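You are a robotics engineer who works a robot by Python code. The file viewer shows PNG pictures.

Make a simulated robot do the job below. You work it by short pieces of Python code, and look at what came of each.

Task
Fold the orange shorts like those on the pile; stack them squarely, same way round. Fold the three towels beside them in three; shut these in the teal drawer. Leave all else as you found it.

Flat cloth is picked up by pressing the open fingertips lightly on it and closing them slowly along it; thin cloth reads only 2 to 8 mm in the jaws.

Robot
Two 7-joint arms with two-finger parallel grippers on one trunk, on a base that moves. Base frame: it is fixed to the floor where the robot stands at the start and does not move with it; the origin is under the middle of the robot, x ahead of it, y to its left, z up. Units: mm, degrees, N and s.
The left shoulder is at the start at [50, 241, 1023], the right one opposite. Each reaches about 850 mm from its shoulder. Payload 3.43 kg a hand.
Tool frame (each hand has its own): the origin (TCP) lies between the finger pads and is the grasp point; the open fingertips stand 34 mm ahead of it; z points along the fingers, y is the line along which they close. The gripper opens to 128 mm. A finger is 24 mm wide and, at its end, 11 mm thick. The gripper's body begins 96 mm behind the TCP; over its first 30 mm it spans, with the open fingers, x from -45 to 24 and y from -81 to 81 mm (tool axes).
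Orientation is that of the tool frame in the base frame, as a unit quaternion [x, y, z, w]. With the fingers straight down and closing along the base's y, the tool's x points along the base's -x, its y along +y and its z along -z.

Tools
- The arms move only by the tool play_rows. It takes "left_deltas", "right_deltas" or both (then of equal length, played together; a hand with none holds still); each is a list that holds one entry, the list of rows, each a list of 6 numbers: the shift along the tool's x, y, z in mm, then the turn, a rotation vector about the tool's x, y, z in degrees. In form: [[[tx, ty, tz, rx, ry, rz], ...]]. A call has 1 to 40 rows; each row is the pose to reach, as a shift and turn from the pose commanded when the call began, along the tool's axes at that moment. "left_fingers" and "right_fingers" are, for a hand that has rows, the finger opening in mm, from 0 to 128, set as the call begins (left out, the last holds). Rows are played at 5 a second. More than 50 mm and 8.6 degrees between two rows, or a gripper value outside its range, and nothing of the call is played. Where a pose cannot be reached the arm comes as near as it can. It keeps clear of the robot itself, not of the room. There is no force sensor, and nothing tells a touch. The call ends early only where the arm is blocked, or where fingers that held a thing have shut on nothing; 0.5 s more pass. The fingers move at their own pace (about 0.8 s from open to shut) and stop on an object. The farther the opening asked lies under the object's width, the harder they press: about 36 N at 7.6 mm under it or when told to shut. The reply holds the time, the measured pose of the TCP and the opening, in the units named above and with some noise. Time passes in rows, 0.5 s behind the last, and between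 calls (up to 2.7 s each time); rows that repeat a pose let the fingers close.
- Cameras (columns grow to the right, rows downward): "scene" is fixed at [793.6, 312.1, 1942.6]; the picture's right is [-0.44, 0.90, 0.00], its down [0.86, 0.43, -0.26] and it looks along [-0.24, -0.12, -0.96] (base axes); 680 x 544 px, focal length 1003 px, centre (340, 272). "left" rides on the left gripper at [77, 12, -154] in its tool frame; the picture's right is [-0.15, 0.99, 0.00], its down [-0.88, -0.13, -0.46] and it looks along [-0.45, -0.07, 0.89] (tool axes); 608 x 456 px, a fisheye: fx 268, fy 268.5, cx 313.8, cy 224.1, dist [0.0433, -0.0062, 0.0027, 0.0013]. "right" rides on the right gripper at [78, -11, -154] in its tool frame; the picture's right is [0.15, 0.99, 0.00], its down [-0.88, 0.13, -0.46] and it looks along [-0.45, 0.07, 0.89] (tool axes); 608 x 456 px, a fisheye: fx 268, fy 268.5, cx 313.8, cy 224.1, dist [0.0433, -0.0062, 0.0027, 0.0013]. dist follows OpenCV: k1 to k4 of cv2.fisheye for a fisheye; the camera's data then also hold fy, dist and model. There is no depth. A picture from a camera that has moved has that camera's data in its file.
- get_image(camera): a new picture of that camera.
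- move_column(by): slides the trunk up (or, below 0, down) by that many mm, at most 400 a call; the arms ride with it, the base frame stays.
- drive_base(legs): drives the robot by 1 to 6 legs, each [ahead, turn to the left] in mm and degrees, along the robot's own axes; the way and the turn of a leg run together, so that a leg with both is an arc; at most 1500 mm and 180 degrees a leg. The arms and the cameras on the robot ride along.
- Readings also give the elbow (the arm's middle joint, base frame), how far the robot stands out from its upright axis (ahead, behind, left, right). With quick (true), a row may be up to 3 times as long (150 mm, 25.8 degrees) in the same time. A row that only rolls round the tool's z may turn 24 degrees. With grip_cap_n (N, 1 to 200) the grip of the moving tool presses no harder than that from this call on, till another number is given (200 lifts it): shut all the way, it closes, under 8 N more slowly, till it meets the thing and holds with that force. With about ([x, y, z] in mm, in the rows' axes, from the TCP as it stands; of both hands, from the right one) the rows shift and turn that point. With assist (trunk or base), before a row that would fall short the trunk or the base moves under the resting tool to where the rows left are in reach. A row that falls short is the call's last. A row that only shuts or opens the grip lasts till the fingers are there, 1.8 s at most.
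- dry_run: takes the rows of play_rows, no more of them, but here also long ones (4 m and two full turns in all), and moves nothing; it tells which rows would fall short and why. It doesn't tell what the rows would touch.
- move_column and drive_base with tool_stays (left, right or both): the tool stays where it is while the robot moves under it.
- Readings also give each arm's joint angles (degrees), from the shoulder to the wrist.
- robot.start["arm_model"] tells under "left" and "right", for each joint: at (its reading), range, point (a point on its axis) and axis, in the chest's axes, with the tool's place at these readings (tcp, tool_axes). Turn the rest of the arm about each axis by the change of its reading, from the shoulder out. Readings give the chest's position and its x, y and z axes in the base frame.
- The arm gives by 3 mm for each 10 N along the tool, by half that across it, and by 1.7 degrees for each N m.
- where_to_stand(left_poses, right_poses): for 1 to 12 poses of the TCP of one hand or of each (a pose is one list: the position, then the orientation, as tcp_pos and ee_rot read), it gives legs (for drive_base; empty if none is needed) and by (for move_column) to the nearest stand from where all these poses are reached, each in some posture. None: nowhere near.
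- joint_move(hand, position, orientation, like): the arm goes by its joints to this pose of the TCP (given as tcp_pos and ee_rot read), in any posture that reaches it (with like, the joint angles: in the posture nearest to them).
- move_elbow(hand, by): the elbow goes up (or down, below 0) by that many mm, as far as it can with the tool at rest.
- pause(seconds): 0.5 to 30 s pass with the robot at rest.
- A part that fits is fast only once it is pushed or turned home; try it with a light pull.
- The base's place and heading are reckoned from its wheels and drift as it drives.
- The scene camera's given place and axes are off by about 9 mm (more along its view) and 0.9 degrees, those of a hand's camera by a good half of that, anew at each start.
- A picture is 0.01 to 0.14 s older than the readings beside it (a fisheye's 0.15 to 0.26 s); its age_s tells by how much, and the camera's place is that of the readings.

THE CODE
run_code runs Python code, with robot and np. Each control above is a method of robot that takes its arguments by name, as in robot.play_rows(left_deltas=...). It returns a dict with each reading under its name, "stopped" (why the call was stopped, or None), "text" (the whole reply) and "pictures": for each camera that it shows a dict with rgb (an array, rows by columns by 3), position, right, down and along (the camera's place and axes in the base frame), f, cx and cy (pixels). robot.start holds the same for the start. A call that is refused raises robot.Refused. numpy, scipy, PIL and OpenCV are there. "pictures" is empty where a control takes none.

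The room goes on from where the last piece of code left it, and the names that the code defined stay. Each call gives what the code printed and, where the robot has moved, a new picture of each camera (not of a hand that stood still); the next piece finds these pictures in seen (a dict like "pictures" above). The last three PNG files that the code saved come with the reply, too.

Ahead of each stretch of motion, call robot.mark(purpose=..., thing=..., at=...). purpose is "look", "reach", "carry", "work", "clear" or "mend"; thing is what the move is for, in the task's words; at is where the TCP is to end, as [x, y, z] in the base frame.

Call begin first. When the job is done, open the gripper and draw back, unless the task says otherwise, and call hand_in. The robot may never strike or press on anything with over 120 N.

Request:
begin()

```text
The code runs in /workdir/runs/start0.
t: 0.0
left_tcp_pos: [365.7, 245.3, 1008.5]
left_ee_rot: [-0.001, 1.0, 0.0, 0.0]
left_opening: 128.1
left_joint angles: [146.0, 51.1, -116.4, 109.3, -52.7, 97.9, -127.1]
left_elbow: [174.0, 471.0, 1191.0]
right_tcp_pos: [437.2, -54.2, 976.3]
right_ee_rot: [-0.001, 1.0, 0.001, 0.0]
right_opening: 128.1
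right_joint angles: [119.4, 19.2, -94.6, 87.1, -62.5, 96.5, -111.6]
right_elbow: [312.0, -324.0, 1169.0]
trunk travel left (down, up): [-194.0, 207.0]
robot x, y, heading: [-1.3, -0.5, 0.1]
stands out: [480.0, 280.0, 540.0, 380.0]
chest position: [0.0, 0.0, 1023.1]
chest axes: [[1.0, 0.0, 0.0], [0.0, 1.0, 0.0], [0.0, 0.0, 1.0]]
at 0 s; pictures: scene, right, left
```

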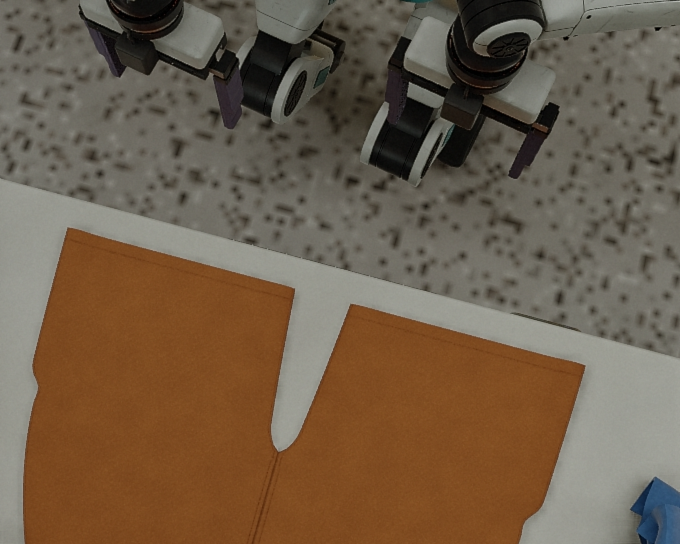

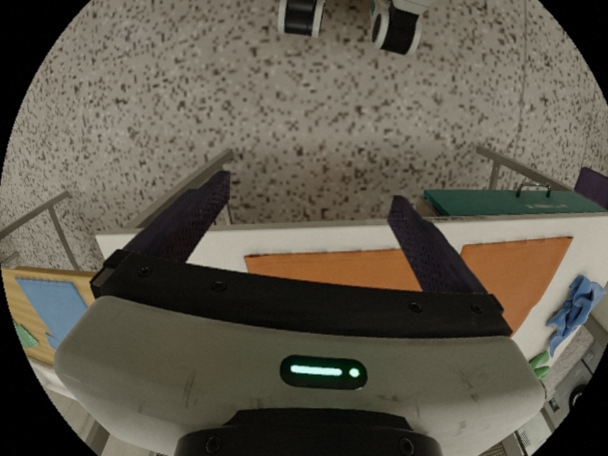

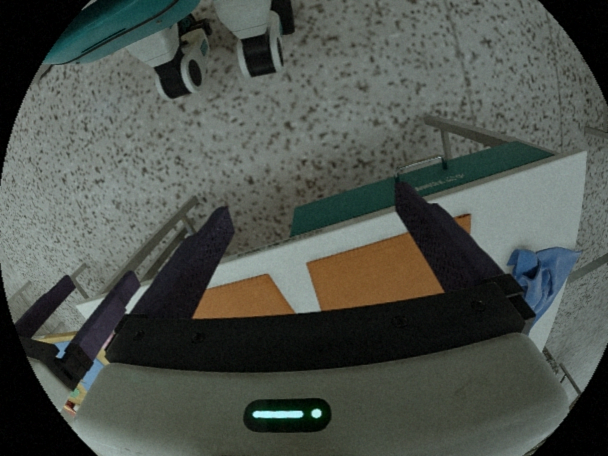

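```python
import numpy as np, cv2, json
from PIL import Image
def show(k,v,ind=0):
    if isinstance(v,dict):
        print(' '*ind+str(k)+':')
        for kk,vv in v.items(): show(kk,vv,ind+2)
    elif isinstance(v,np.ndarray) and v.size>30: print(' '*ind+str(k),v.shape)
    else: print(' '*ind+str(k),v)
show('start',robot.start)
print([m for m in dir(robot) if not m.startswith('_')])
for c in ['scene','left','right']:
    im=Image.fromarray(robot.start['pictures'][c]['rgb'])
    im=im.resize((im.width*2,im.height*2),Image.LANCZOS); im.save(f's_{c}.png')
```

```text
start:
  stopped None
  text t: 0.0
left_tcp_pos: [365.7, 245.3, 1008.5]
left_ee_rot: [-0.001, 1.0, 0.0, 0.0]
left_opening: 128.1
left_joint angles: [146.0, 51.1, -116.4, 109.3, -52.7, 97.9, -127.1]
left_elbow: [174.0, 471.0, 1191.0]
right_tcp_pos: [437.2, -54.2, 976.3]
right_ee_rot: [-0.001, 1.0, 0.001, 0.0]
right_opening: 128.1
right_joint angles: [119.4, 19.2, -94.6, 87.1, -62.5, 96.5, -111.6]
right_elbow: [312.0, -324.0, 1169.0]
trunk travel left (down, up): [-194.0, 207.0]
robot x, y, heading: [-1.3, -0.5, 0.1]
stands out: [480.0, 280.0, 540.0, 380.0]
chest position: [0.0, 0.0, 1023.1]
chest axes: [[1.0, 0.0, 0.0], [0.0, 1.0, 0.0], [0.0, 0.0, 1.0]]
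  t 0.0
  left_tcp_pos [365.7, 245.3, 1008.5]
  left_ee_rot [-0.001, 1.0, 0.0, 0.0]
  left_opening 128.1
  left_joint angles [146.0, 51.1, -116.4, 109.3, -52.7, 97.9, -127.1]
  left_elbow [174.0, 471.0, 1191.0]
  right_tcp_pos [437.2, -54.2, 976.3]
  right_ee_rot [-0.001, 1.0, 0.001, 0.0]
  right_opening 128.1
  right_joint angles [119.4, 19.2, -94.6, 87.1, -62.5, 96.5, -111.6]
  right_elbow [312.0, -324.0, 1169.0]
  trunk travel left (down, up) [-194.0, 207.0]
  robot x, y, heading [-1.3, -0.5, 0.1]
  stands out [480.0, 280.0, 540.0, 380.0]
  chest position [0.0, 0.0, 1023.1]
  chest axes [[1.0, 0.0, 0.0], [0.0, 1.0, 0.0], [0.0, 0.0, 1.0]]
  pictures:
    scene:
      position [ 793.6  312.1 1942.6]
      right [-0.4444  0.8958  0.    ]
      down [ 0.8641  0.4287 -0.2636]
      along [-0.2362 -0.1172 -0.9646]
      f 1002.9
      cx 340.0
      cy 272.0
      age_s 0.097
      rgb (544, 680, 3)
    right:
      position [ 359.7  -65.2 1128.9]
      right [-1.48e-01  9.89e-01  2.00e-04]
      down [0.8804 0.1317 0.4558]
      along [ 0.4507  0.0676 -0.8901]
      f 268.0
      cx 313.8
      cy 224.1
      fy 268.5
      dist [ 0.0433 -0.0062  0.0027  0.0013]
      model fisheye
      age_s 0.247
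      rgb (456, 608, 3)
    left:
      position [ 288.5  257.  1162.6]
      right [ 0.1442  0.9896 -0.0017]
      down [ 0.8813 -0.1276  0.4551]
      along [ 0.4502 -0.0673 -0.8904]
      f 268.0
      cx 313.8
      cy 224.1
      fy 268.5
      dist [ 0.0433 -0.0062  0.0027  0.0013]
      model fisheye
      age_s 0.232
      rgb (456, 608, 3)
  arm_model:
    left:
      at [145.96, 51.07, -116.39, 109.31, -52.68, 97.9, -127.14]
      range [[-66.0, 170.0], [-23.0, 147.0], [-147.0, 147.0], [2.0, 144.0], [-164.0, 164.0], [-115.0, 115.0], [-172.0, 172.0]]
      point [[50.0, 176.8, 0.0], [50.0, 241.2, 0.0], [82.7, 313.5, 48.4], [174.2, 471.0, 168.0], [243.4, 406.3, 193.3], [365.7, 245.5, 221.4], [365.7, 245.4, 166.4]]
      axis [[0.0, -1.0, 0.0], [-0.8287, 0.0, 0.5597], [-0.3517, -0.7779, -0.5207], [0.5488, 0.2793, -0.7879], [-0.5994, 0.7884, -0.1381], [0.7961, 0.6052, -0.0005], [0.0, 0.0008, 1.0]]
      slides [False, False, False, False, False, False, False]
      tcp [365.7, 245.3, -14.6]
      tool_axes [[-1.0, -0.0018, 0.0], [-0.0018, 1.0, -0.0008], [0.0, -0.0008, -1.0]]
    right:
      at [119.44, 19.16, -94.58, 87.14, -62.49, 96.5, -111.61]
      range [[-66.0, 170.0], [-23.0, 147.0], [-147.0, 147.0], [2.0, 144.0], [-164.0, 164.0], [-115.0, 115.0], [-172.0, 172.0]]
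      point [[50.0, -176.7, 0.0], [50.0, -241.1, 0.0], [126.5, -271.7, 43.2], [311.5, -324.1, 145.7], [362.6, -242.9, 165.9], [437.1, -54.4, 189.2], [437.1, -54.3, 134.2]]
      axis [[0.0, -1.0, 0.0], [0.4915, 0.0, -0.8709], [0.8226, -0.3283, 0.4643], [-0.4671, 0.0754, 0.881], [0.3648, 0.924, 0.1144], [-0.9301, 0.3673, -0.0004], [0.0007, 0.0009, -1.0]]
      slides [False, False, False, False, False, False, False]
      tcp [437.2, -54.2, -46.8]
      tool_axes [[-1.0, -0.0011, -0.0007], [-0.0011, 1.0, 0.0009], [0.0007, 0.0009, -1.0]]
['Refused', 'start']
at 0 s; pictures: s_scene.png, s_left.png, s_right.png
```

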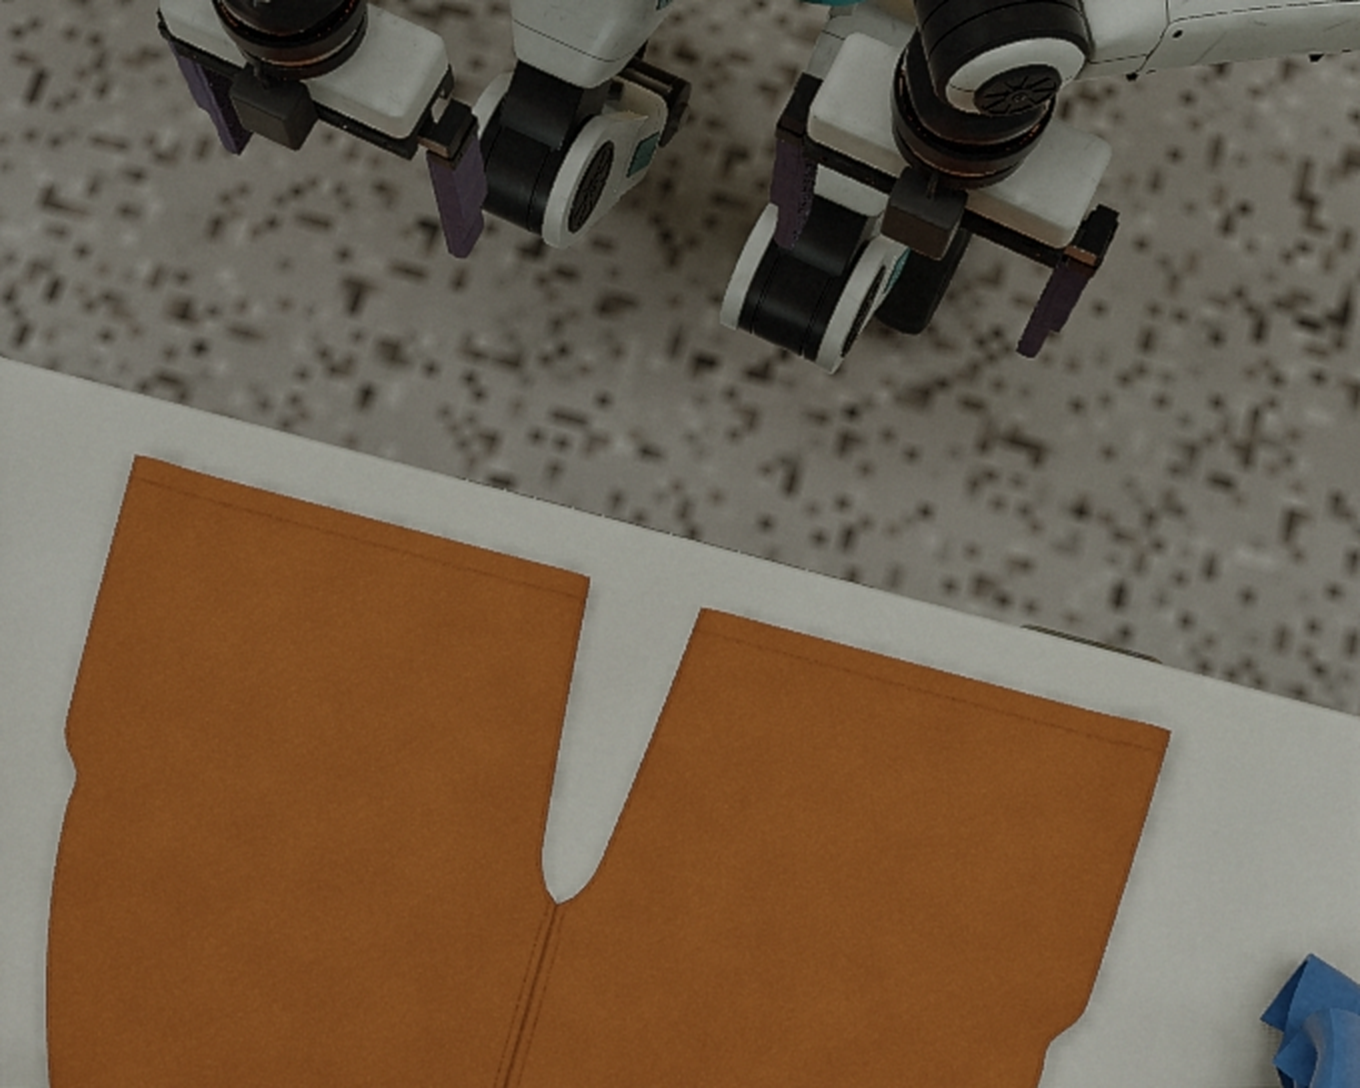

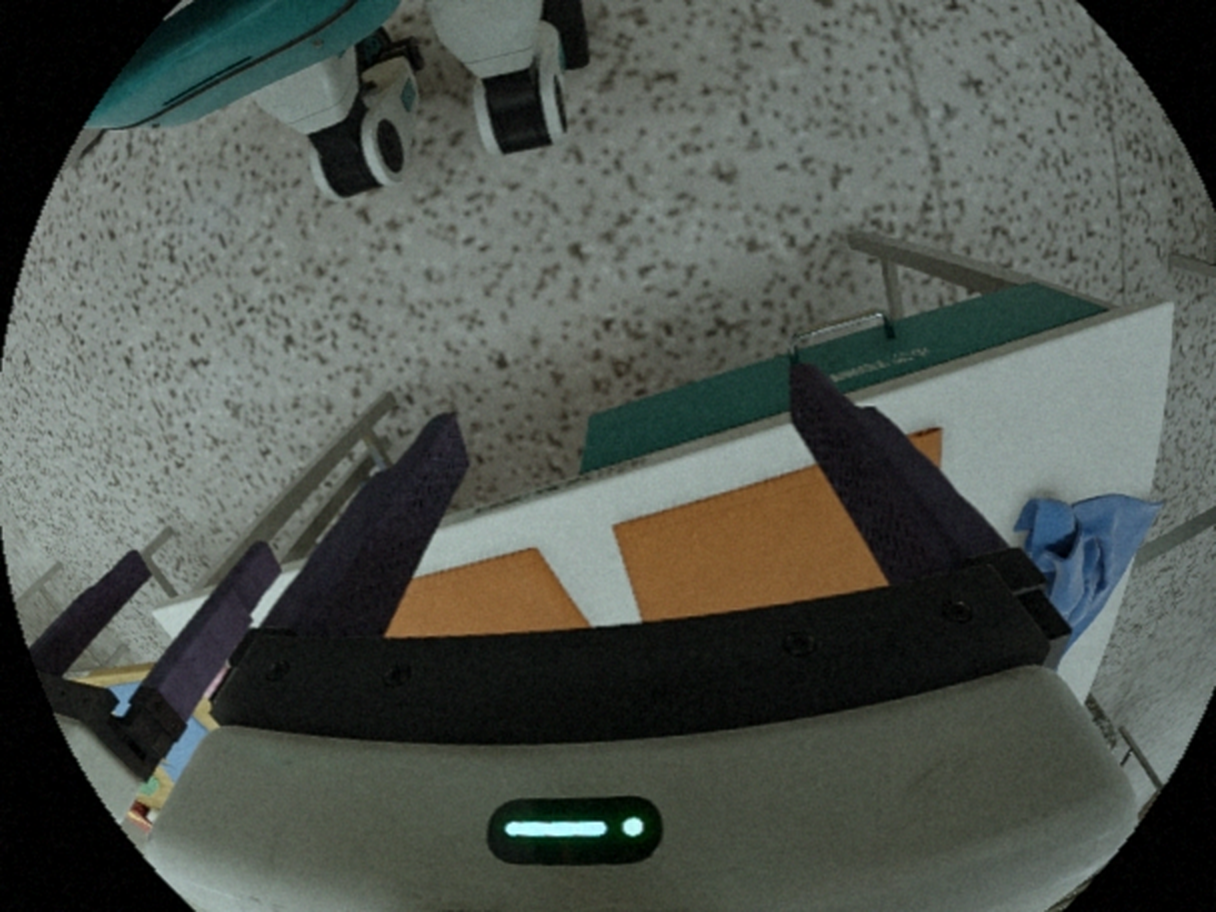

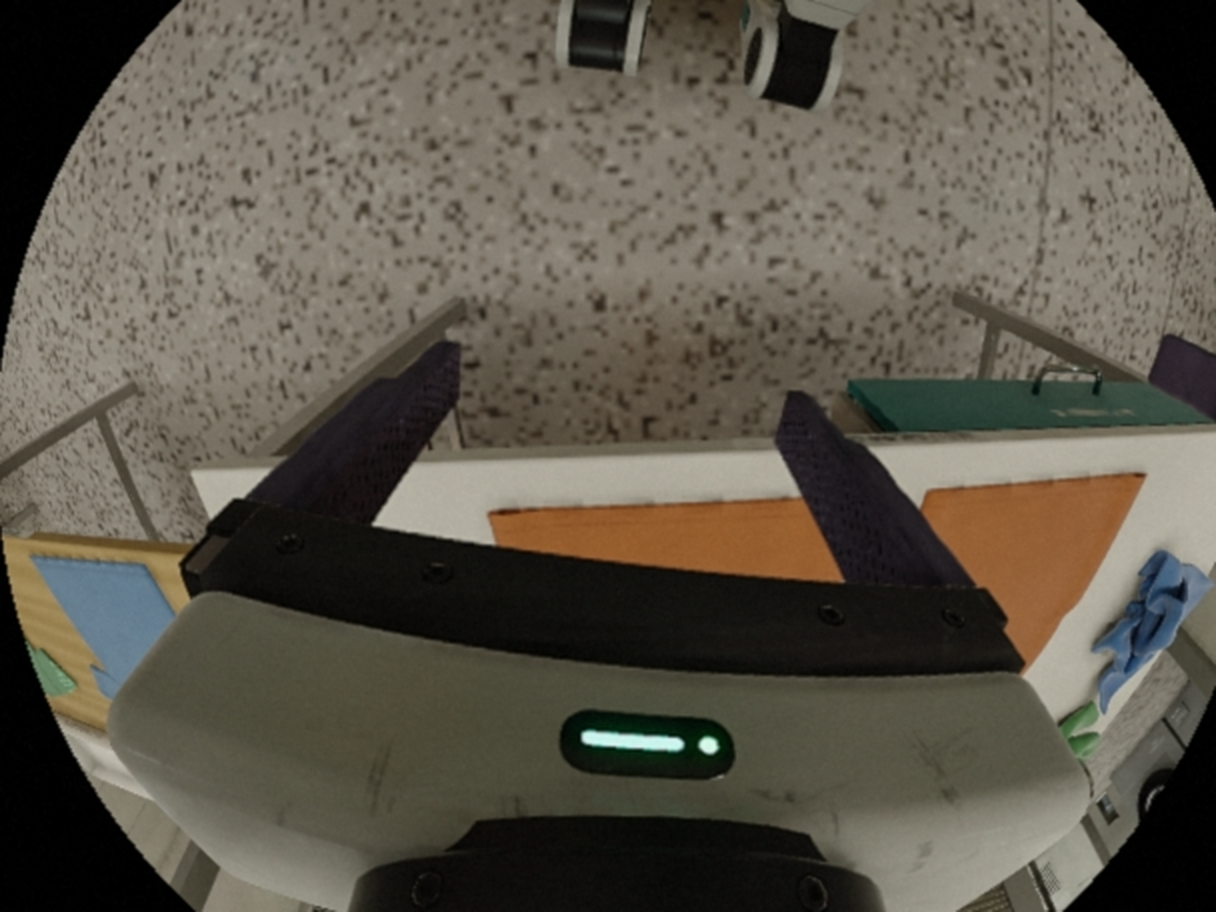

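```python
from scipy.spatial.transform import Rotation as Rot, Slerp
def ray(p,u,v):
    R=np.array([p['right'],p['down'],p['along']],float).T
    if p.get('model')=='fisheye':
        x=(u-p['cx'])/p['f']; y=(v-p['cy'])/p['fy']; td=np.hypot(x,y); k=p['dist']; th=td
        for _ in range(20):
            f=th*(1+k[0]*th**2+k[1]*th**4+k[2]*th**6+k[3]*th**8)-td
            th-=f/(1+3*k[0]*th**2+5*k[1]*th**4+7*k[2]*th**6+9*k[3]*th**8)
        s=np.sin(th)/max(td,1e-9); d=np.array([x*s,y*s,np.cos(th)])
    else:
        d=np.array([(u-p['cx'])/p['f'],(v-p['cy'])/p['f'],1.]); d/=np.linalg.norm(d)
    d=R@d
    return np.array(p['position'],float), d/np.linalg.norm(d)
def proj(p,P):
    P=np.atleast_2d(np.array(P,float))
    R=np.array([p['right'],p['down'],p['along']],float)
    c=(P-np.array(p['position']))@R.T
    if p.get('model')=='fisheye':
        r=np.hypot(c[:,0],c[:,1]); th=np.arctan2(r,c[:,2]); k=p['dist']
        td=th*(1+k[0]*th**2+k[1]*th**4+k[2]*th**6+k[3]*th**8)
        s=td/np.maximum(r,1e-9)
        uv=np.stack([p['cx']+p['f']*c[:,0]*s,p['cy']+p['fy']*c[:,1]*s],1)
        uv[th>1.45]=-1e4
    else:
        uv=np.stack([p['cx']+p['f']*c[:,0]/c[:,2],p['cy']+p['f']*c[:,1]/c[:,2]],1)
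        uv[c[:,2]<=0]=-1e4
    return uv
def onz(p,u,v,z):
    o,d=ray(p,u,v); return o+d*(z-o[2])/d[2]
def tri(obs):
    A=np.zeros((3,3)); b=np.zeros(3); rs=[ray(*o) for o in obs]
    for o,d in rs:
        M=np.eye(3)-np.outer(d,d); A+=M; b+=M@o
    X=np.linalg.solve(A,b)
    return X,[round(float(np.linalg.norm(np.cross(X-o,d))),1) for o,d in rs]
np.set_printoptions(precision=1,suppress=True,linewidth=160)
S0=robot.start['pictures']; sc,L,R_=S0['scene'],S0['left'],S0['right']
print(tri([(sc,67.5,228),(R_,244.5,256)]))
print(tri([(sc,294.5,288.5),(L,269,274)]))
print(tri([(sc,351,304),(L,306.5,262.5),(R_,464,246)]))
print(tri([(sc,585,365.5),(L,471,214),(R_,572,237)]))
```

```text
(array([ 606.9, -143.2,  786.3]), [4.8, 4.8])
(array([556. , 136.8, 799.4]), [2.7, 2.7])
(array([538.8, 205.4, 796. ]), [4.9, 4.1, 6.8])
(array([485.3, 480.7, 799.7]), [5.6, 8.3, 6.5])
at 0 s; pictures: none, as the robot has not moved
```

```python
def topdown(p,z,xr,yr,res=2.0,grid=100,yaw=0,org=(0,0)):
    # picture: up = +x', left = +y'
    xs=np.arange(xr[1],xr[0],-res); ys=np.arange(yr[1],yr[0],-res)
    X,Y=np.meshgrid(xs,ys,indexing='ij')
    c,s=np.cos(np.radians(yaw)),np.sin(np.radians(yaw))
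    P=np.stack([org[0]+c*X.ravel()-s*Y.ravel(),org[1]+s*X.ravel()+c*Y.ravel(),np.full(X.size,z)],1)
    uv=proj(p,P).astype(np.float32)
    im=cv2.remap(p['rgb'],uv[:,0].reshape(X.shape),uv[:,1].reshape(X.shape),cv2.INTER_CUBIC)
    im=np.ascontiguousarray(im)
    if grid:
        ov=im.copy()
        for x in np.arange(np.ceil(xr[0]/grid)*grid,xr[1],grid):
            r=int(round((xr[1]-x)/res)); cv2.line(ov,(0,r),(im.shape[1],r),(255,255,0),1)
        for y in np.arange(np.ceil(yr[0]/grid)*grid,yr[1],grid):
            q=int(round((yr[1]-y)/res)); cv2.line(ov,(q,0),(q,im.shape[0]),(255,255,0),1)
        im=cv2.addWeighted(ov,0.3,im,0.7,0)
        for x in np.arange(np.ceil(xr[0]/grid)*grid,xr[1],grid):
            r=int(round((xr[1]-x)/res)); cv2.putText(im,str(int(x)),(2,r-2),0,0.4,(255,0,0),1)
        for y in np.arange(np.ceil(yr[0]/grid)*grid,yr[1],grid):
            q=int(round((yr[1]-y)/res)); cv2.putText(im,str(int(y)),(q+2,12),0,0.4,(255,0,0),1)
    return im
def save(im,name,scale=1):
    im=Image.fromarray(im)
    if scale!=1: im=im.resize((int(im.width*scale),int(im.height*scale)),Image.LANCZOS)
    im.save(name)
save(topdown(sc,790,(300,1100),(-400,800),1.2),'a.png')
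save(topdown(R_,790,(0,1800),(-2000,1200),2.5,200),'b.png')
save(topdown(L,790,(0,1800),(-2000,1200),2.5,200),'c.png')
```

```text
at 0 s; pictures: a.png, b.png, c.png
```

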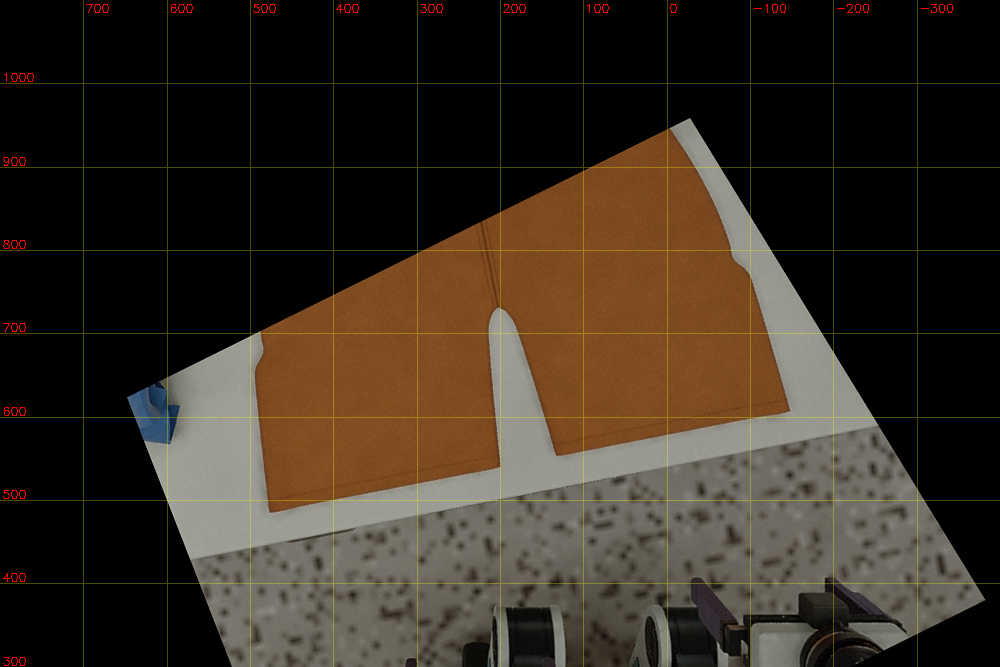

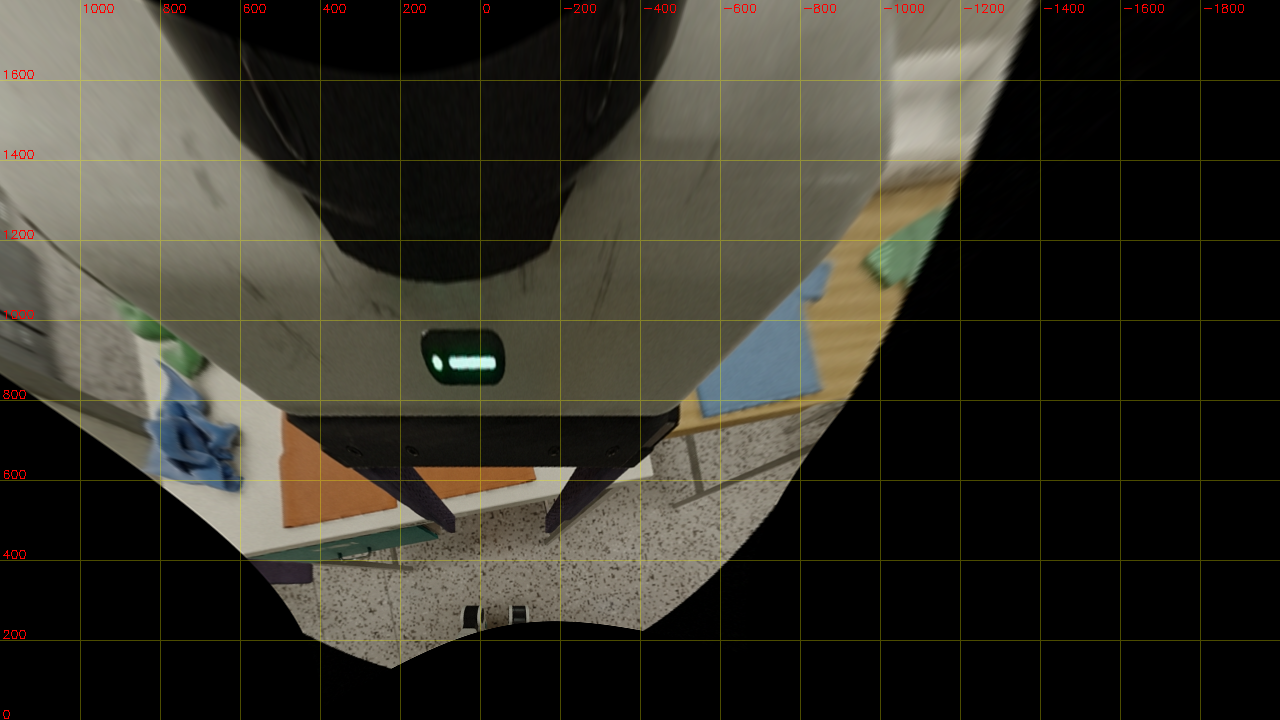

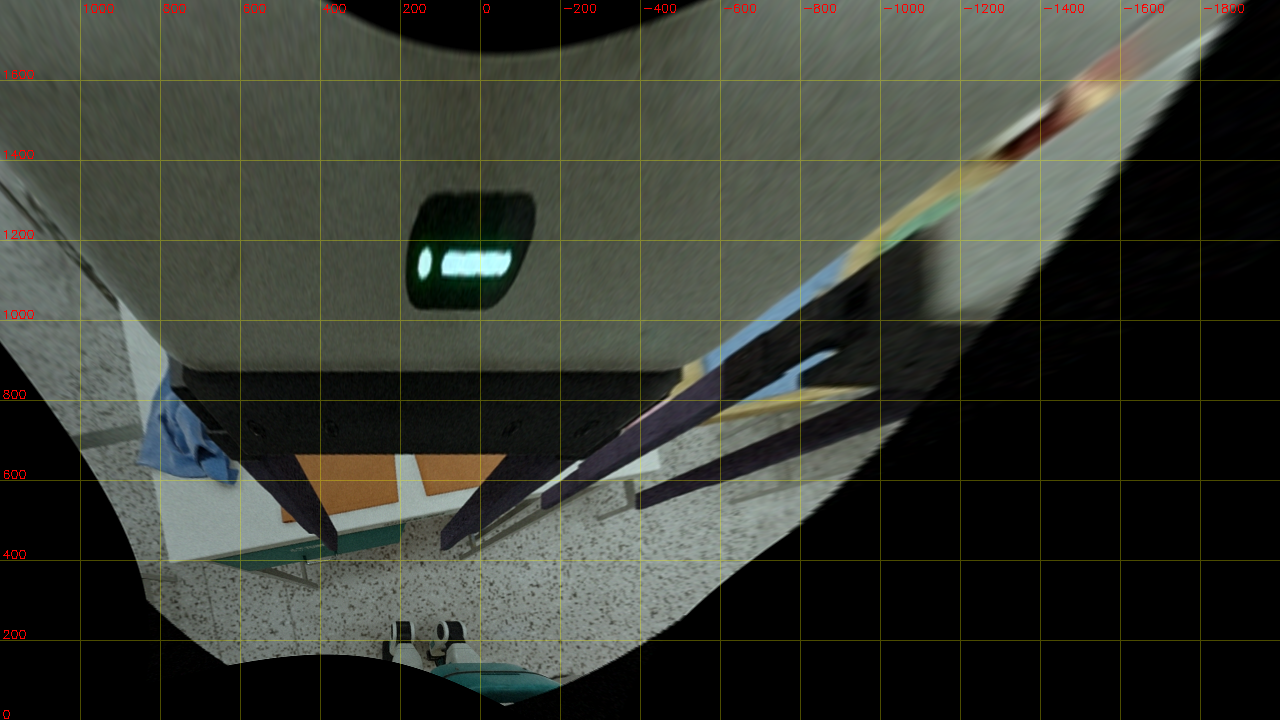

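```python
HANDS=('left','right')
last=robot.start
cmd={}
def sync(r=None,hands=HANDS):
    r=r or last
    for h in hands:
        cmd[h]=(np.array(r[h+'_tcp_pos'],float),Rot.from_quat(r[h+'_ee_rot']))
sync()
RDOWN=Rot.from_quat([0,1,0,0])
def ori(yaw=0,tilt=0,tdir=None):
    """fingers down, turned by yaw about z; then the fingertips lean by tilt toward the heading tdir (default yaw)"""
    if tdir is None: tdir=yaw
    a=np.radians(tdir); ax=np.array([np.sin(a),-np.cos(a),0])
    return Rot.from_rotvec(ax*np.radians(tilt))*Rot.from_euler('z',yaw,degrees=True)*RDOWN
def to_rows(h,poses):
    p0,R0=cmd[h]
    return [[float(x) for x in list(R0.inv().apply(np.array(p,float)-p0))+list((R0.inv()*R).as_rotvec(degrees=True))] for p,R in poses]
def dense(start,wps,blend=40):
    """dense polyline through waypoints with rounded corners; returns positions, rotations"""
    pts=[start]+[(np.array(p,float),R) for p,R in wps]
    P=np.array([p for p,_ in pts]); Rs=Rot.concatenate([R for _,R in pts])
    seg=np.array([max(np.linalg.norm(P[i+1]-P[i]),5.5*np.degrees((Rs[i].inv()*Rs[i+1]).magnitude()),1e-3) for i in range(len(P)-1)])
    s=np.r_[0,np.cumsum(seg)]
    n=max(int(s[-1]/2),8)+1
    ss=np.linspace(0,s[-1],n)
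    Q=np.stack([np.interp(ss,s,P[:,k]) for k in range(3)],1)
    RR=Slerp(s,Rs)(np.clip(ss,0,s[-1]))
    if blend and len(P)>2:
        w=int(blend/2); Qs=Q.copy()
        for i in range(n):
            k=min(w,i,n-1-i); Qs[i]=Q[i-k:i+k+1].mean(0)
        Q=Qs
    return ss,Q,RR
def sample(d,n,ease=True):
    ss,Q,RR=d
    t=np.arange(1,n+1)/n
    if ease and n>=4:
        a=min(0.3,2.0/n)
        v=1/(1-a)
        t=np.where(t<a,v*t*t/(2*a),np.where(t>1-a,1-v*(1-t)**2/(2*a),v*(t-a/2)))
    u=np.clip(t*ss[-1],0,ss[-1])
    P=np.stack([np.interp(u,ss,Q[:,k]) for k in range(3)],1)
    R=Slerp(ss,RR)(u)
    return [(P[i],R[i]) for i in range(n)]
def okrows(start,poses,step,astep=8.3):
    pr=start
    for p in poses:
        if np.linalg.norm(p[0]-pr[0])>step or np.degrees((pr[1].inv()*p[1]).magnitude())>astep: return False
        pr=p
    return True
def plan(left=None,right=None,step=46,blend=40,nmin=1,start=None):
    W={h:w for h,w in (('left',left),('right',right)) if w is not None}
    st=start or cmd
    D={h:dense(st[h],w,blend) for h,w in W.items()}
    n=max(nmin,int(max(np.linalg.norm(np.diff(d[1],axis=0),axis=1).sum() for d in D.values())/step))
    while True:
        out={h:sample(d,max(n,1)) for h,d in D.items()}
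        if all(okrows(st[h],out[h],step) for h in out): return out
        n+=1
def brief(r):
    s=f"t={r['t']} stopped={r['stopped']} base={r.get('robot x, y, heading')} chest={r.get('chest position')}"
    for h in HANDS:
        if h+'_tcp_pos' in r:
            e=np.array(r[h+'_tcp_pos'])-cmd[h][0]
            s+=f"\n  {h}: {r[h+'_tcp_pos']} err={e} ang={np.degrees((cmd[h][1].inv()*Rot.from_quat(r[h+'_ee_rot'])).magnitude()):.1f} open={r[h+'_opening']} q={r[h+'_joint angles']} elb={r[h+'_elbow']}"
    print(s)
def extra(r):
    keys=('t:','left_','right_','trunk travel','robot x','stands out','chest ')
    for l in r['text'].split('\n'):
        if not l.startswith(keys) and l.strip(): print('  >>',l)
def play(P,lf=None,rf=None,quiet=False,**kw):
    global last
    n=len(next(iter(P.values())))
    i=0
    while i<n:
        j=min(n,i+40)
        a={h+'_deltas':[to_rows(h,P[h][i:j])] for h in P}
        if lf is not None and i==0: a['left_fingers']=lf
        if rf is not None and i==0: a['right_fingers']=rf
        r=robot.play_rows(**a,**kw); last=r
        for h in P: cmd[h]=(np.array(P[h][j-1][0],float),P[h][j-1][1])
        extra(r)
        if r['stopped']:
            brief(r); sync(r,list(P)); raise RuntimeError('stopped: '+str(r['stopped']))
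        i=j
    if not quiet: brief(r)
    return r
def dry(P):
    n=len(next(iter(P.values())))
    idx=list(range(n)) if n<=40 else sorted(set(np.linspace(0,n-1,40).round().astype(int)))
    r=robot.dry_run(**{h+'_deltas':[to_rows(h,[P[h][i] for i in idx])] for h in P})
    print(r['text']); return r
P=plan(left=[([470,330,1270],ori(11,22))],right=[([530,-230,1270],ori(-5,22))])
print(len(P['left'])); r=dry(P); print(r.keys())
```

```text
10
every row is in reach
dict_keys(['stopped', 'text', 'every row is in reach', 'pictures'])
at 0 s; pictures: scene
```

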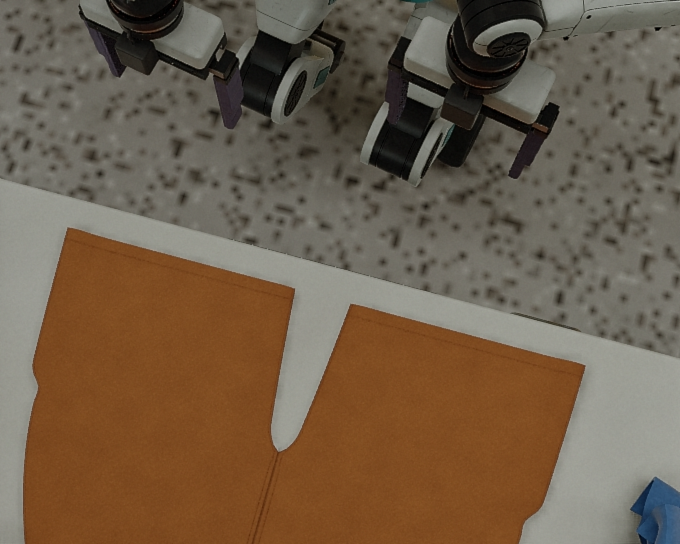

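```python
P=plan(left=[([580,330,1270],ori(11,27))],right=[([620,-230,1270],ori(-5,27))])
r=dry(P)
if 'every row is in reach' in r['text']:
    robot.mark(purpose='look',thing='the pile of shorts and the towels',at=[620,-230,1270])
    play(P)
    V1={c:robot.get_image(camera=c)['pictures'][c] for c in HANDS}
    save(V1['left']['rgb'],'a.png',2); save(V1['right']['rgb'],'b.png',2)
```

```text
left hand would fall short: row 10, 11 (row 10: joint 7 at its end (1 is at the shoulder); short by 14.0 mm and 1.0 degrees; the last pose is in reach with the trunk moved by 100.0 mm; with assist the robot looks for a place from which the rows are in reach)
right hand would fall short: row 9, 10, 11 (row 9: the arm is stretched; short by 26.0 mm and 2.0 degrees; the last pose is in reach with the trunk moved by 150.0 mm; with assist the robot looks for a place from which the rows are in reach)
at 0 s; pictures: scene
```

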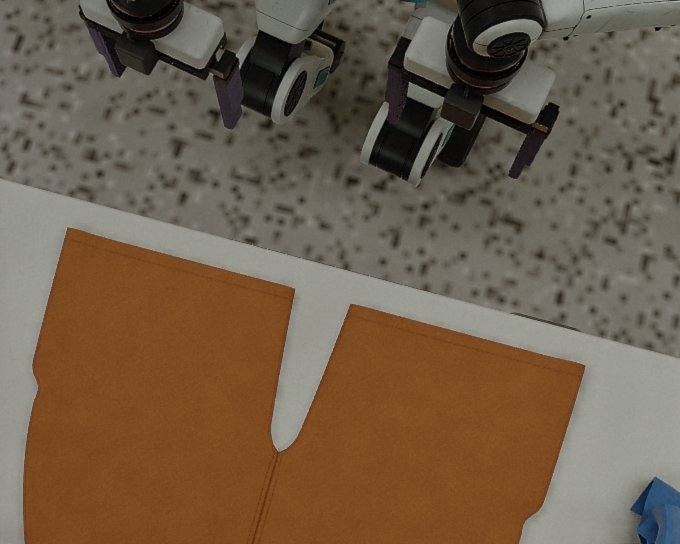

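```python
P=plan(left=[([520,330,1250],ori(8,25))],right=[([560,-230,1250],ori(-5,25))])
r=dry(P)
if 'every row is in reach' in r['text']:
    robot.mark(purpose='look',thing='the pile of shorts and the towels',at=[560,-230,1250])
    play(P)
    V1={c:robot.get_image(camera=c)['pictures'][c] for c in HANDS}
    save(V1['left']['rgb'],'a.png',2); save(V1['right']['rgb'],'b.png',2)
```

```text
every row is in reach
  >> left joints allow a turn about the tool's z of: [10.0, -340.0]
  >> right joints allow a turn about the tool's z of: [330.0, -10.0]
t=2.5 stopped=None base=[-1.3, -0.5, 0.1] chest=[0.1, 0.1, 1023.1]
  left: [520.0, 330.1, 1249.7] err=[ 0.   0.1 -0.3] ang=0.5 open=128.1 q=[148.0, 27.1, -112.9, 43.0, -68.4, 108.0, -160.2] elb=[207.0, 366.0, 1260.0]
  right: [559.8, -229.4, 1250.2] err=[-0.2  0.6  0.2] ang=0.2 open=128.1 q=[139.1, 10.8, -99.2, 26.4, -77.5, 109.9, -160.0] elb=[254.0, -280.0, 1254.0]
at 2 s; pictures: scene, right, left, a.png, b.png
```

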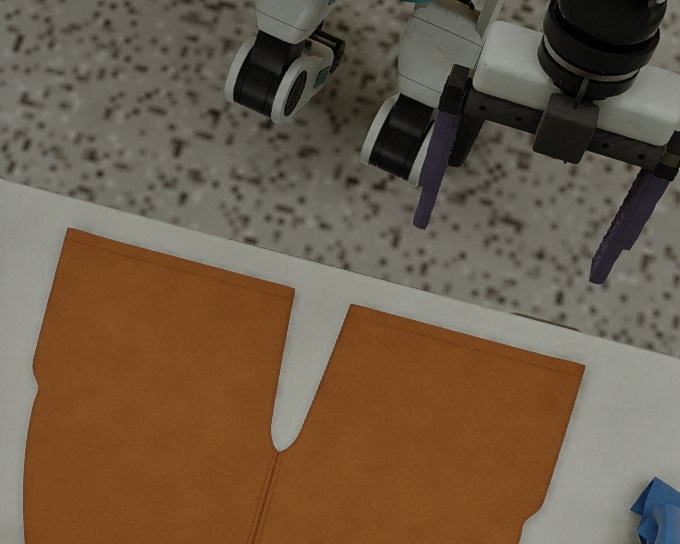

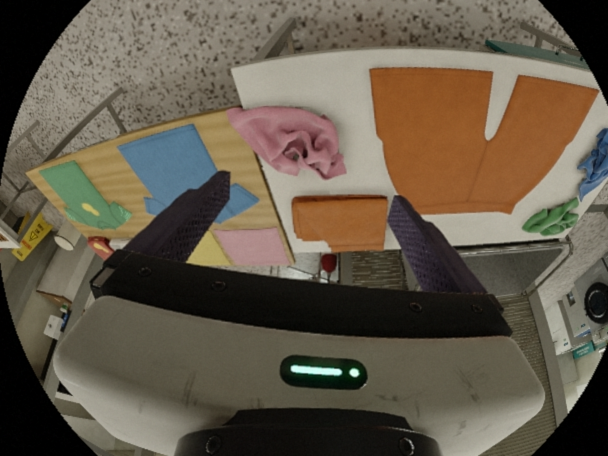

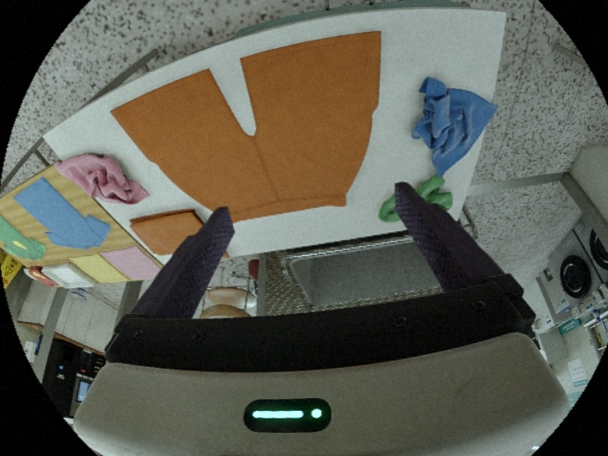

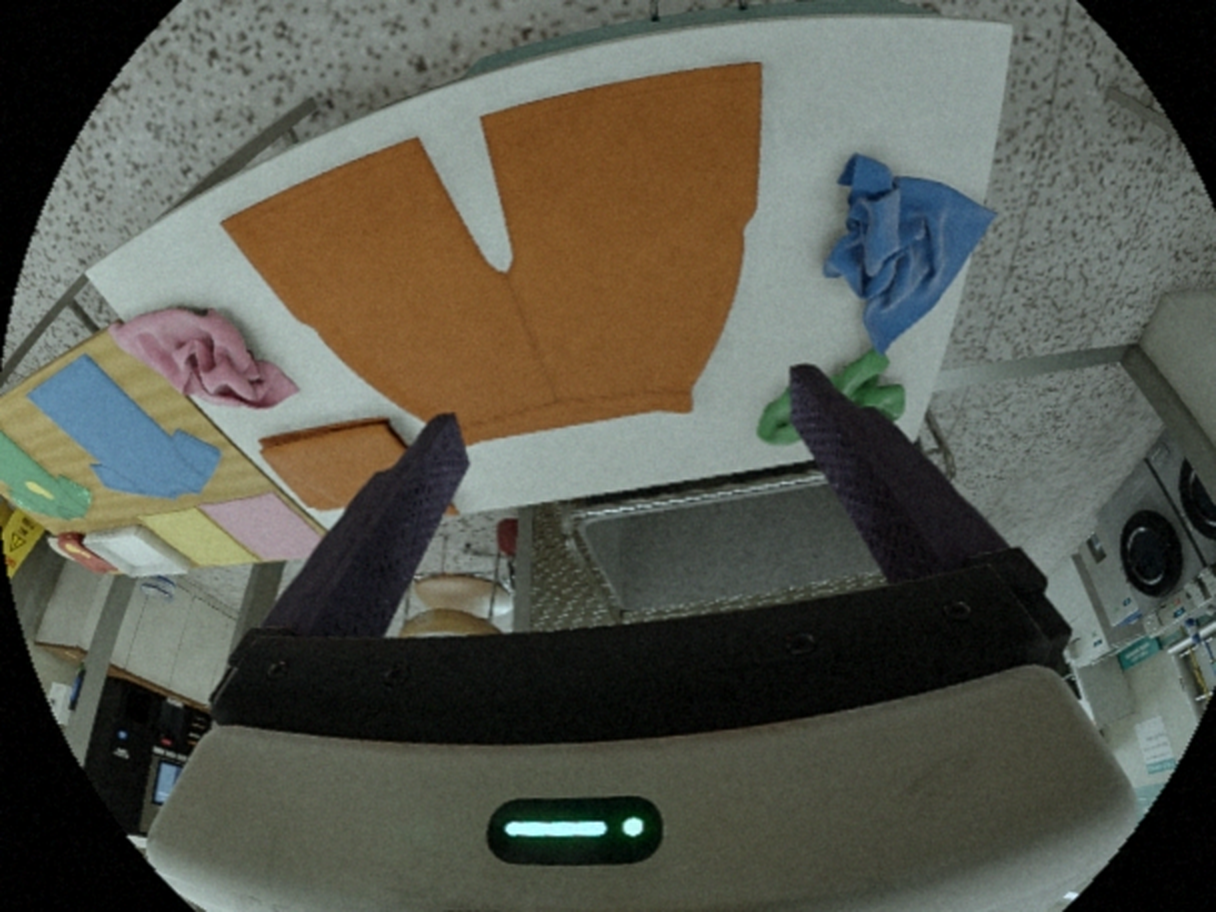

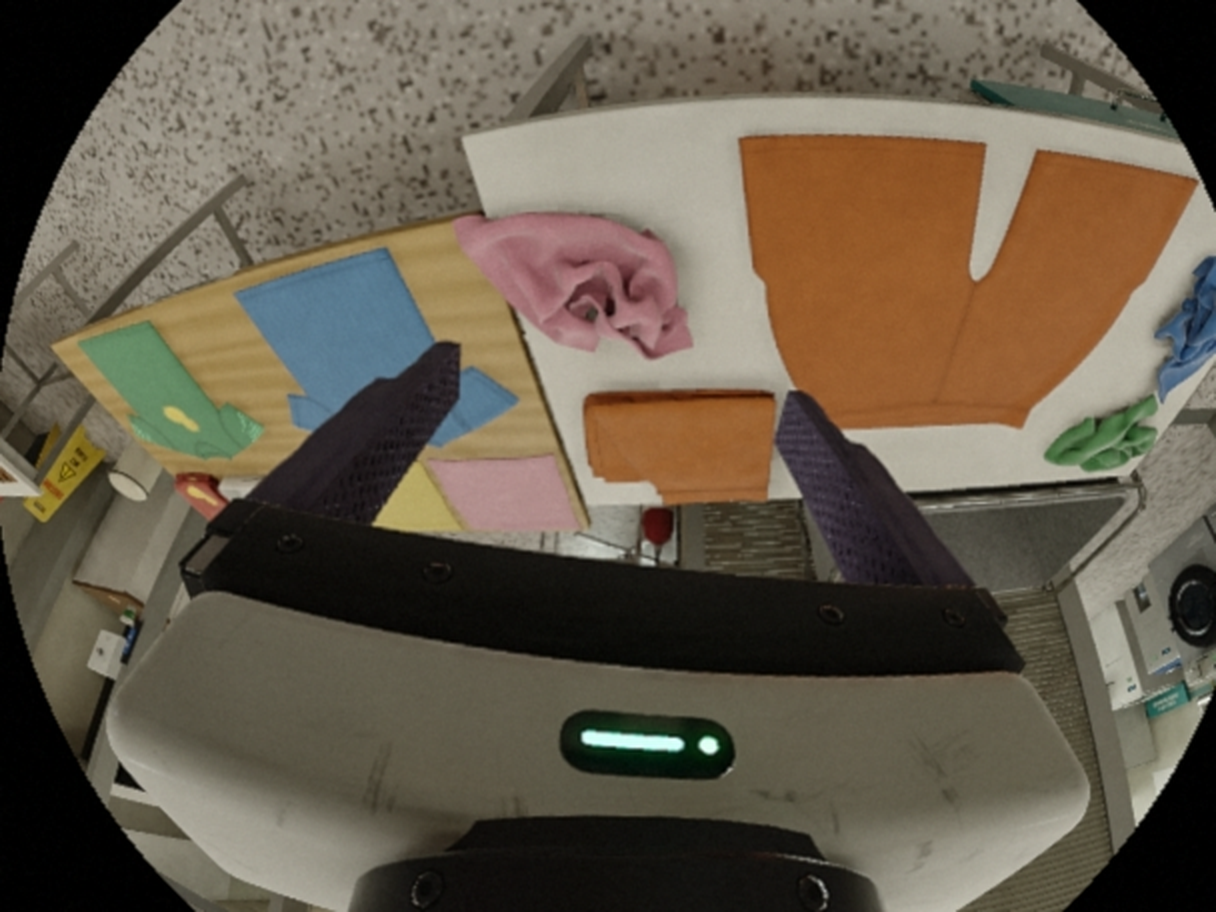

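```python
L1,R1=V1['left'],V1['right']
pts={'hemRR':[(sc,67.5,228),(R_,244.5,256),(L1,110.5,110.5),(R1,369.5,69)],
'hemRL':[(sc,294.5,288.5),(L,269,274),(L1,209,69),(R1,492.5,71.5)],
'hemLR':[(sc,351,304),(L,306.5,262.5),(R_,464,246),(L1,240.5,58),(R1,518,75)],
'hemLL':[(sc,585,365.5),(L,471,214),(R_,572,237),(L1,381,31),(R1,598,90)],
'crotch':[(sc,279,452),(L1,252,136),(R1,488,140.5)],
'waistL':[(L1,345.5,205.5),(R1,511,214)],
'tabR':[(R_,96,234),(L1,43,136),(R1,231,68.5)],
'tabL':[(L,586.5,151),(L1,506,12.5)],
'pileNR':[(L1,130,221),(R1,293,198)],
'pileNL':[(L1,194,210),(R1,387,197)]}
for k,v in pts.items(): print(k,*tri(v))
YAW=11.0
save(topdown(R1,792,(400,1300),(-800,700),1.25,100,YAW),'a.png')
save(topdown(L1,792,(400,1300),(-700,800),1.25,100,YAW),'b.png')
save(R1['rgb'][180:270,275:405],'c.png',9)
```

```text
hemRR [ 608.4 -141.5  791.4] [4.3, 6.9, 3.8, 1.7]
hemRL [557.3 135.9 793.4] [3.9, 3.4, 3.5, 3.5]
hemLR [541.6 205.9 792.2] [4.6, 3.5, 8.6, 4.1, 4.1]
hemLL [488.4 484.7 793.3] [8.2, 8.5, 7.0, 7.0, 8.8]
crotch [734.6 205.7 794.6] [2.6, 4.8, 2.8]
waistL [996.  458.2 798.5] [4.6, 4.6]
tabR [ 626.9 -442.6  778.7] [7.2, 7.1, 2.5]
tabL [394.6 772.8 793.2] [0.5, 0.5]
pileNR [1026.5 -301.8  791.7] [3.4, 3.4]
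pileNL [979.6 -20.5 801.4] [4.3, 4.3]
at 2 s; pictures: a.png, b.png, c.png
```

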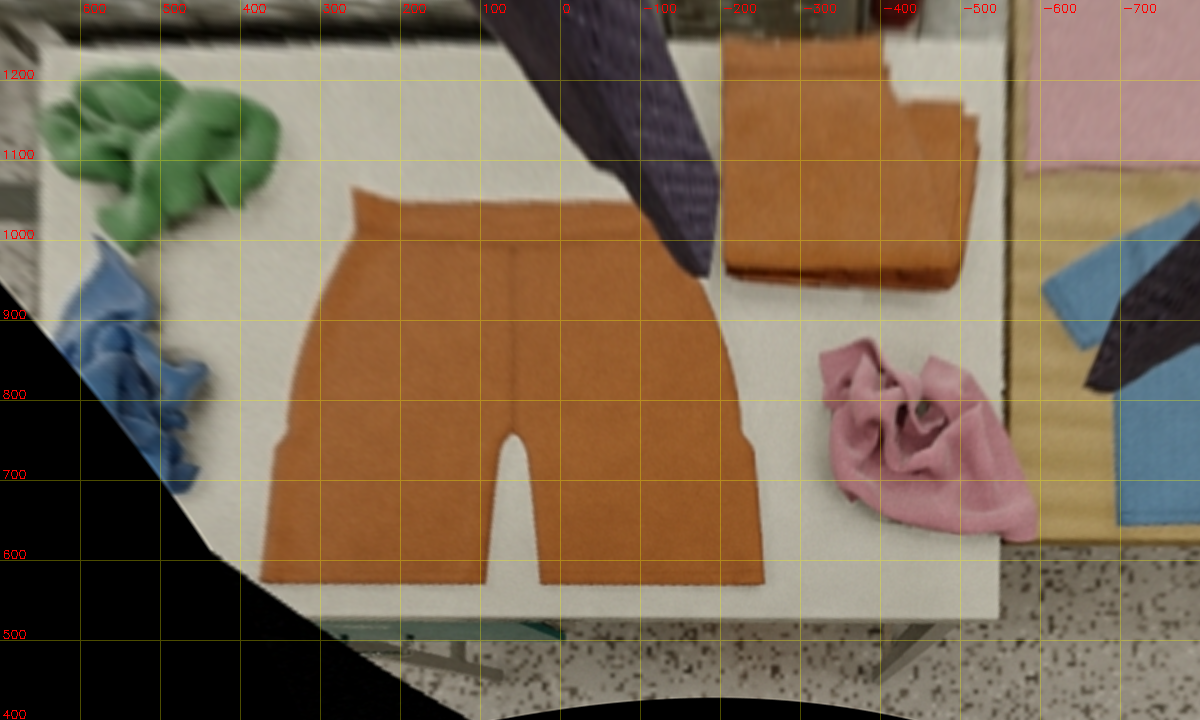

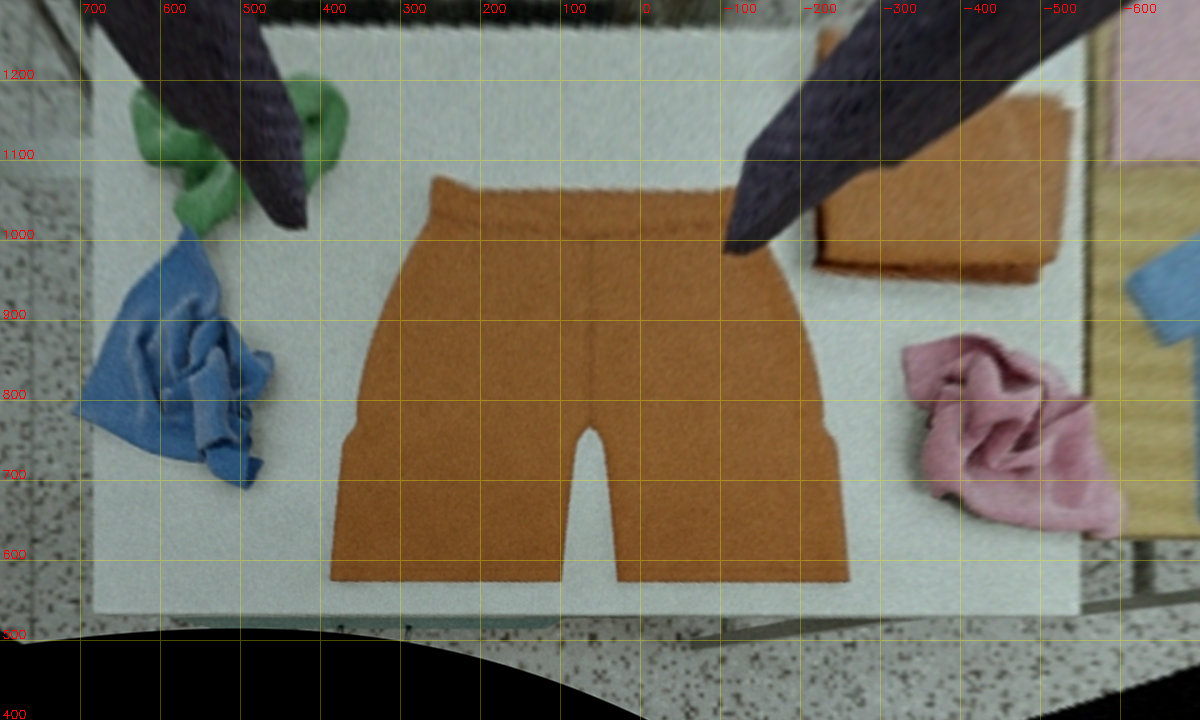

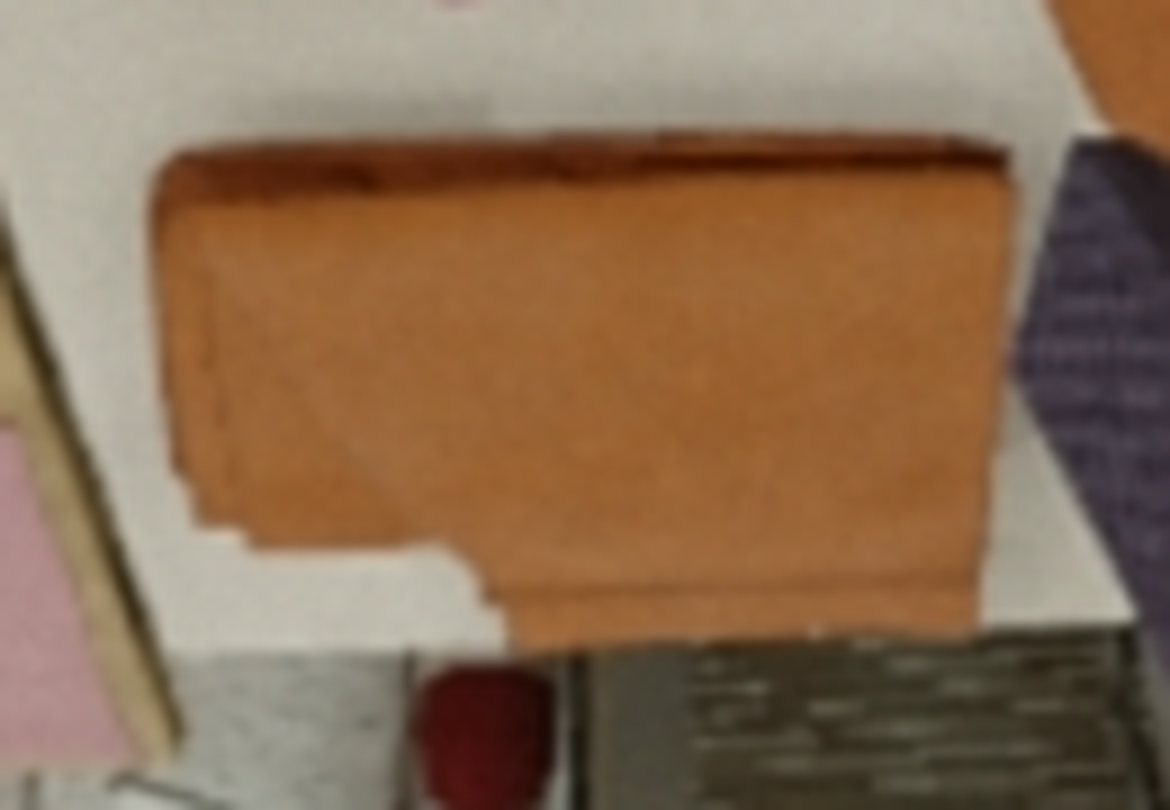

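```python
print(last['text'])
TR=Rot.from_euler('z',YAW,degrees=True)
def T2B(p): return TR.apply(np.array(p,float))
def B2T(p): return TR.inv().apply(np.array(p,float))
pts={'kneeR hub':[(sc,295,92),(L,195,73)],
'kneeL hub':[(sc,440,142),(L,281,55)],
'kneeR front':[(sc,250,112),(L,178,95),(R_,300,34)],
'kneeL front':[(sc,390,177),(L,262,76),(R_,394,52)],
'drawer BR':[(L,294,207),(R_,424,191),(R1,486,41)],
'handle R base':[(L,398,181),(R_,518,196)],
'handle L base':[(L,445,168),(R_,549,196)],
'handle R out':[(L,398,169),(R_,521,184)],
'handle L out':[(L,441,157),(R_,549,186)],
'footR':[(L,195,198),(R_,231,151),(R1,294,19)],
'footL':[(L,425,119),(R_,477,148),(R1,522,24)],
}
for k,v in pts.items():
    X,e=tri(v); print(k,X,'T:',B2T(X),e)
save(L['rgb'][90:260,270:600],'a.png',4); save(R_['rgb'][130:260,400:608],'b.png',6); save(L['rgb'][0:130,20:330],'c.png',4)
```

```text
t: 2.5
left_tcp_pos: [520.0, 330.1, 1249.7]
left_ee_rot: [-0.067, 0.975, 0.015, 0.212]
left_opening: 128.1
left_joint angles: [148.0, 27.1, -112.9, 43.0, -68.4, 108.0, -160.2]
left_elbow: [207.0, 366.0, 1260.0]
right_tcp_pos: [559.8, -229.4, 1250.2]
right_ee_rot: [0.043, 0.976, -0.01, 0.215]
right_opening: 128.1
right_joint angles: [139.1, 10.8, -99.2, 26.4, -77.5, 109.9, -160.0]
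right_elbow: [254.0, -280.0, 1254.0]
left joints allow a turn about the tool's z of: [10.0, -340.0]
right joints allow a turn about the tool's z of: [330.0, -10.0]
trunk travel left (down, up): [-194.0, 207.0]
robot x, y, heading: [-1.3, -0.5, 0.1]
stands out: [590.0, 280.0, 430.0, 340.0]
chest position: [0.1, 0.1, 1023.1]
chest axes: [[1.0, 0.0, -0.0001], [0.0, 1.0, -0.0001], [0.0001, 0.0001, 1.0]]
kneeR hub [ 136.9 -101.2  315.7] T: [ 115.1 -125.4  315.7] [2.8, 2.8]
kneeL hub [173.5 186.3 471.9] T: [205.9 149.8 471.9] [6.1, 6.1]
kneeR front [ 206.7 -136.1  375.1] T: [ 176.9 -173.1  375.1] [18.7, 10.3, 14.1]
kneeL front [208.2 123.6 367.6] T: [228.   81.6 367.6] [14.3, 4.4, 12.9]
drawer BR [507.9 182.5 634.5] T: [533.3  82.2 634.5] [1.7, 7.1, 6.1]
handle R base [458.8 393.5 681.4] T: [525.5 298.8 681.4] [4.0, 4.0]
handle L base [439.3 489.8 686.1] T: [524.6 397.  686.1] [5.3, 5.3]
handle R out [434.5 395.1 676.1] T: [501.9 305.  676.1] [5.9, 5.9]
handle L out [418.3 483.7 679.6] T: [502.9 395.  679.6] [5.4, 5.4]
footR [ 645.9 -395.8  -14.1] T: [ 558.5 -511.8  -14.1] [7.8, 10.3, 3.5]
footL [435.9 752.6 -57.3] T: [571.5 655.6 -57.3] [3.6, 10.2, 7.0]
at 2 s; pictures: a.png, b.png, c.png
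```

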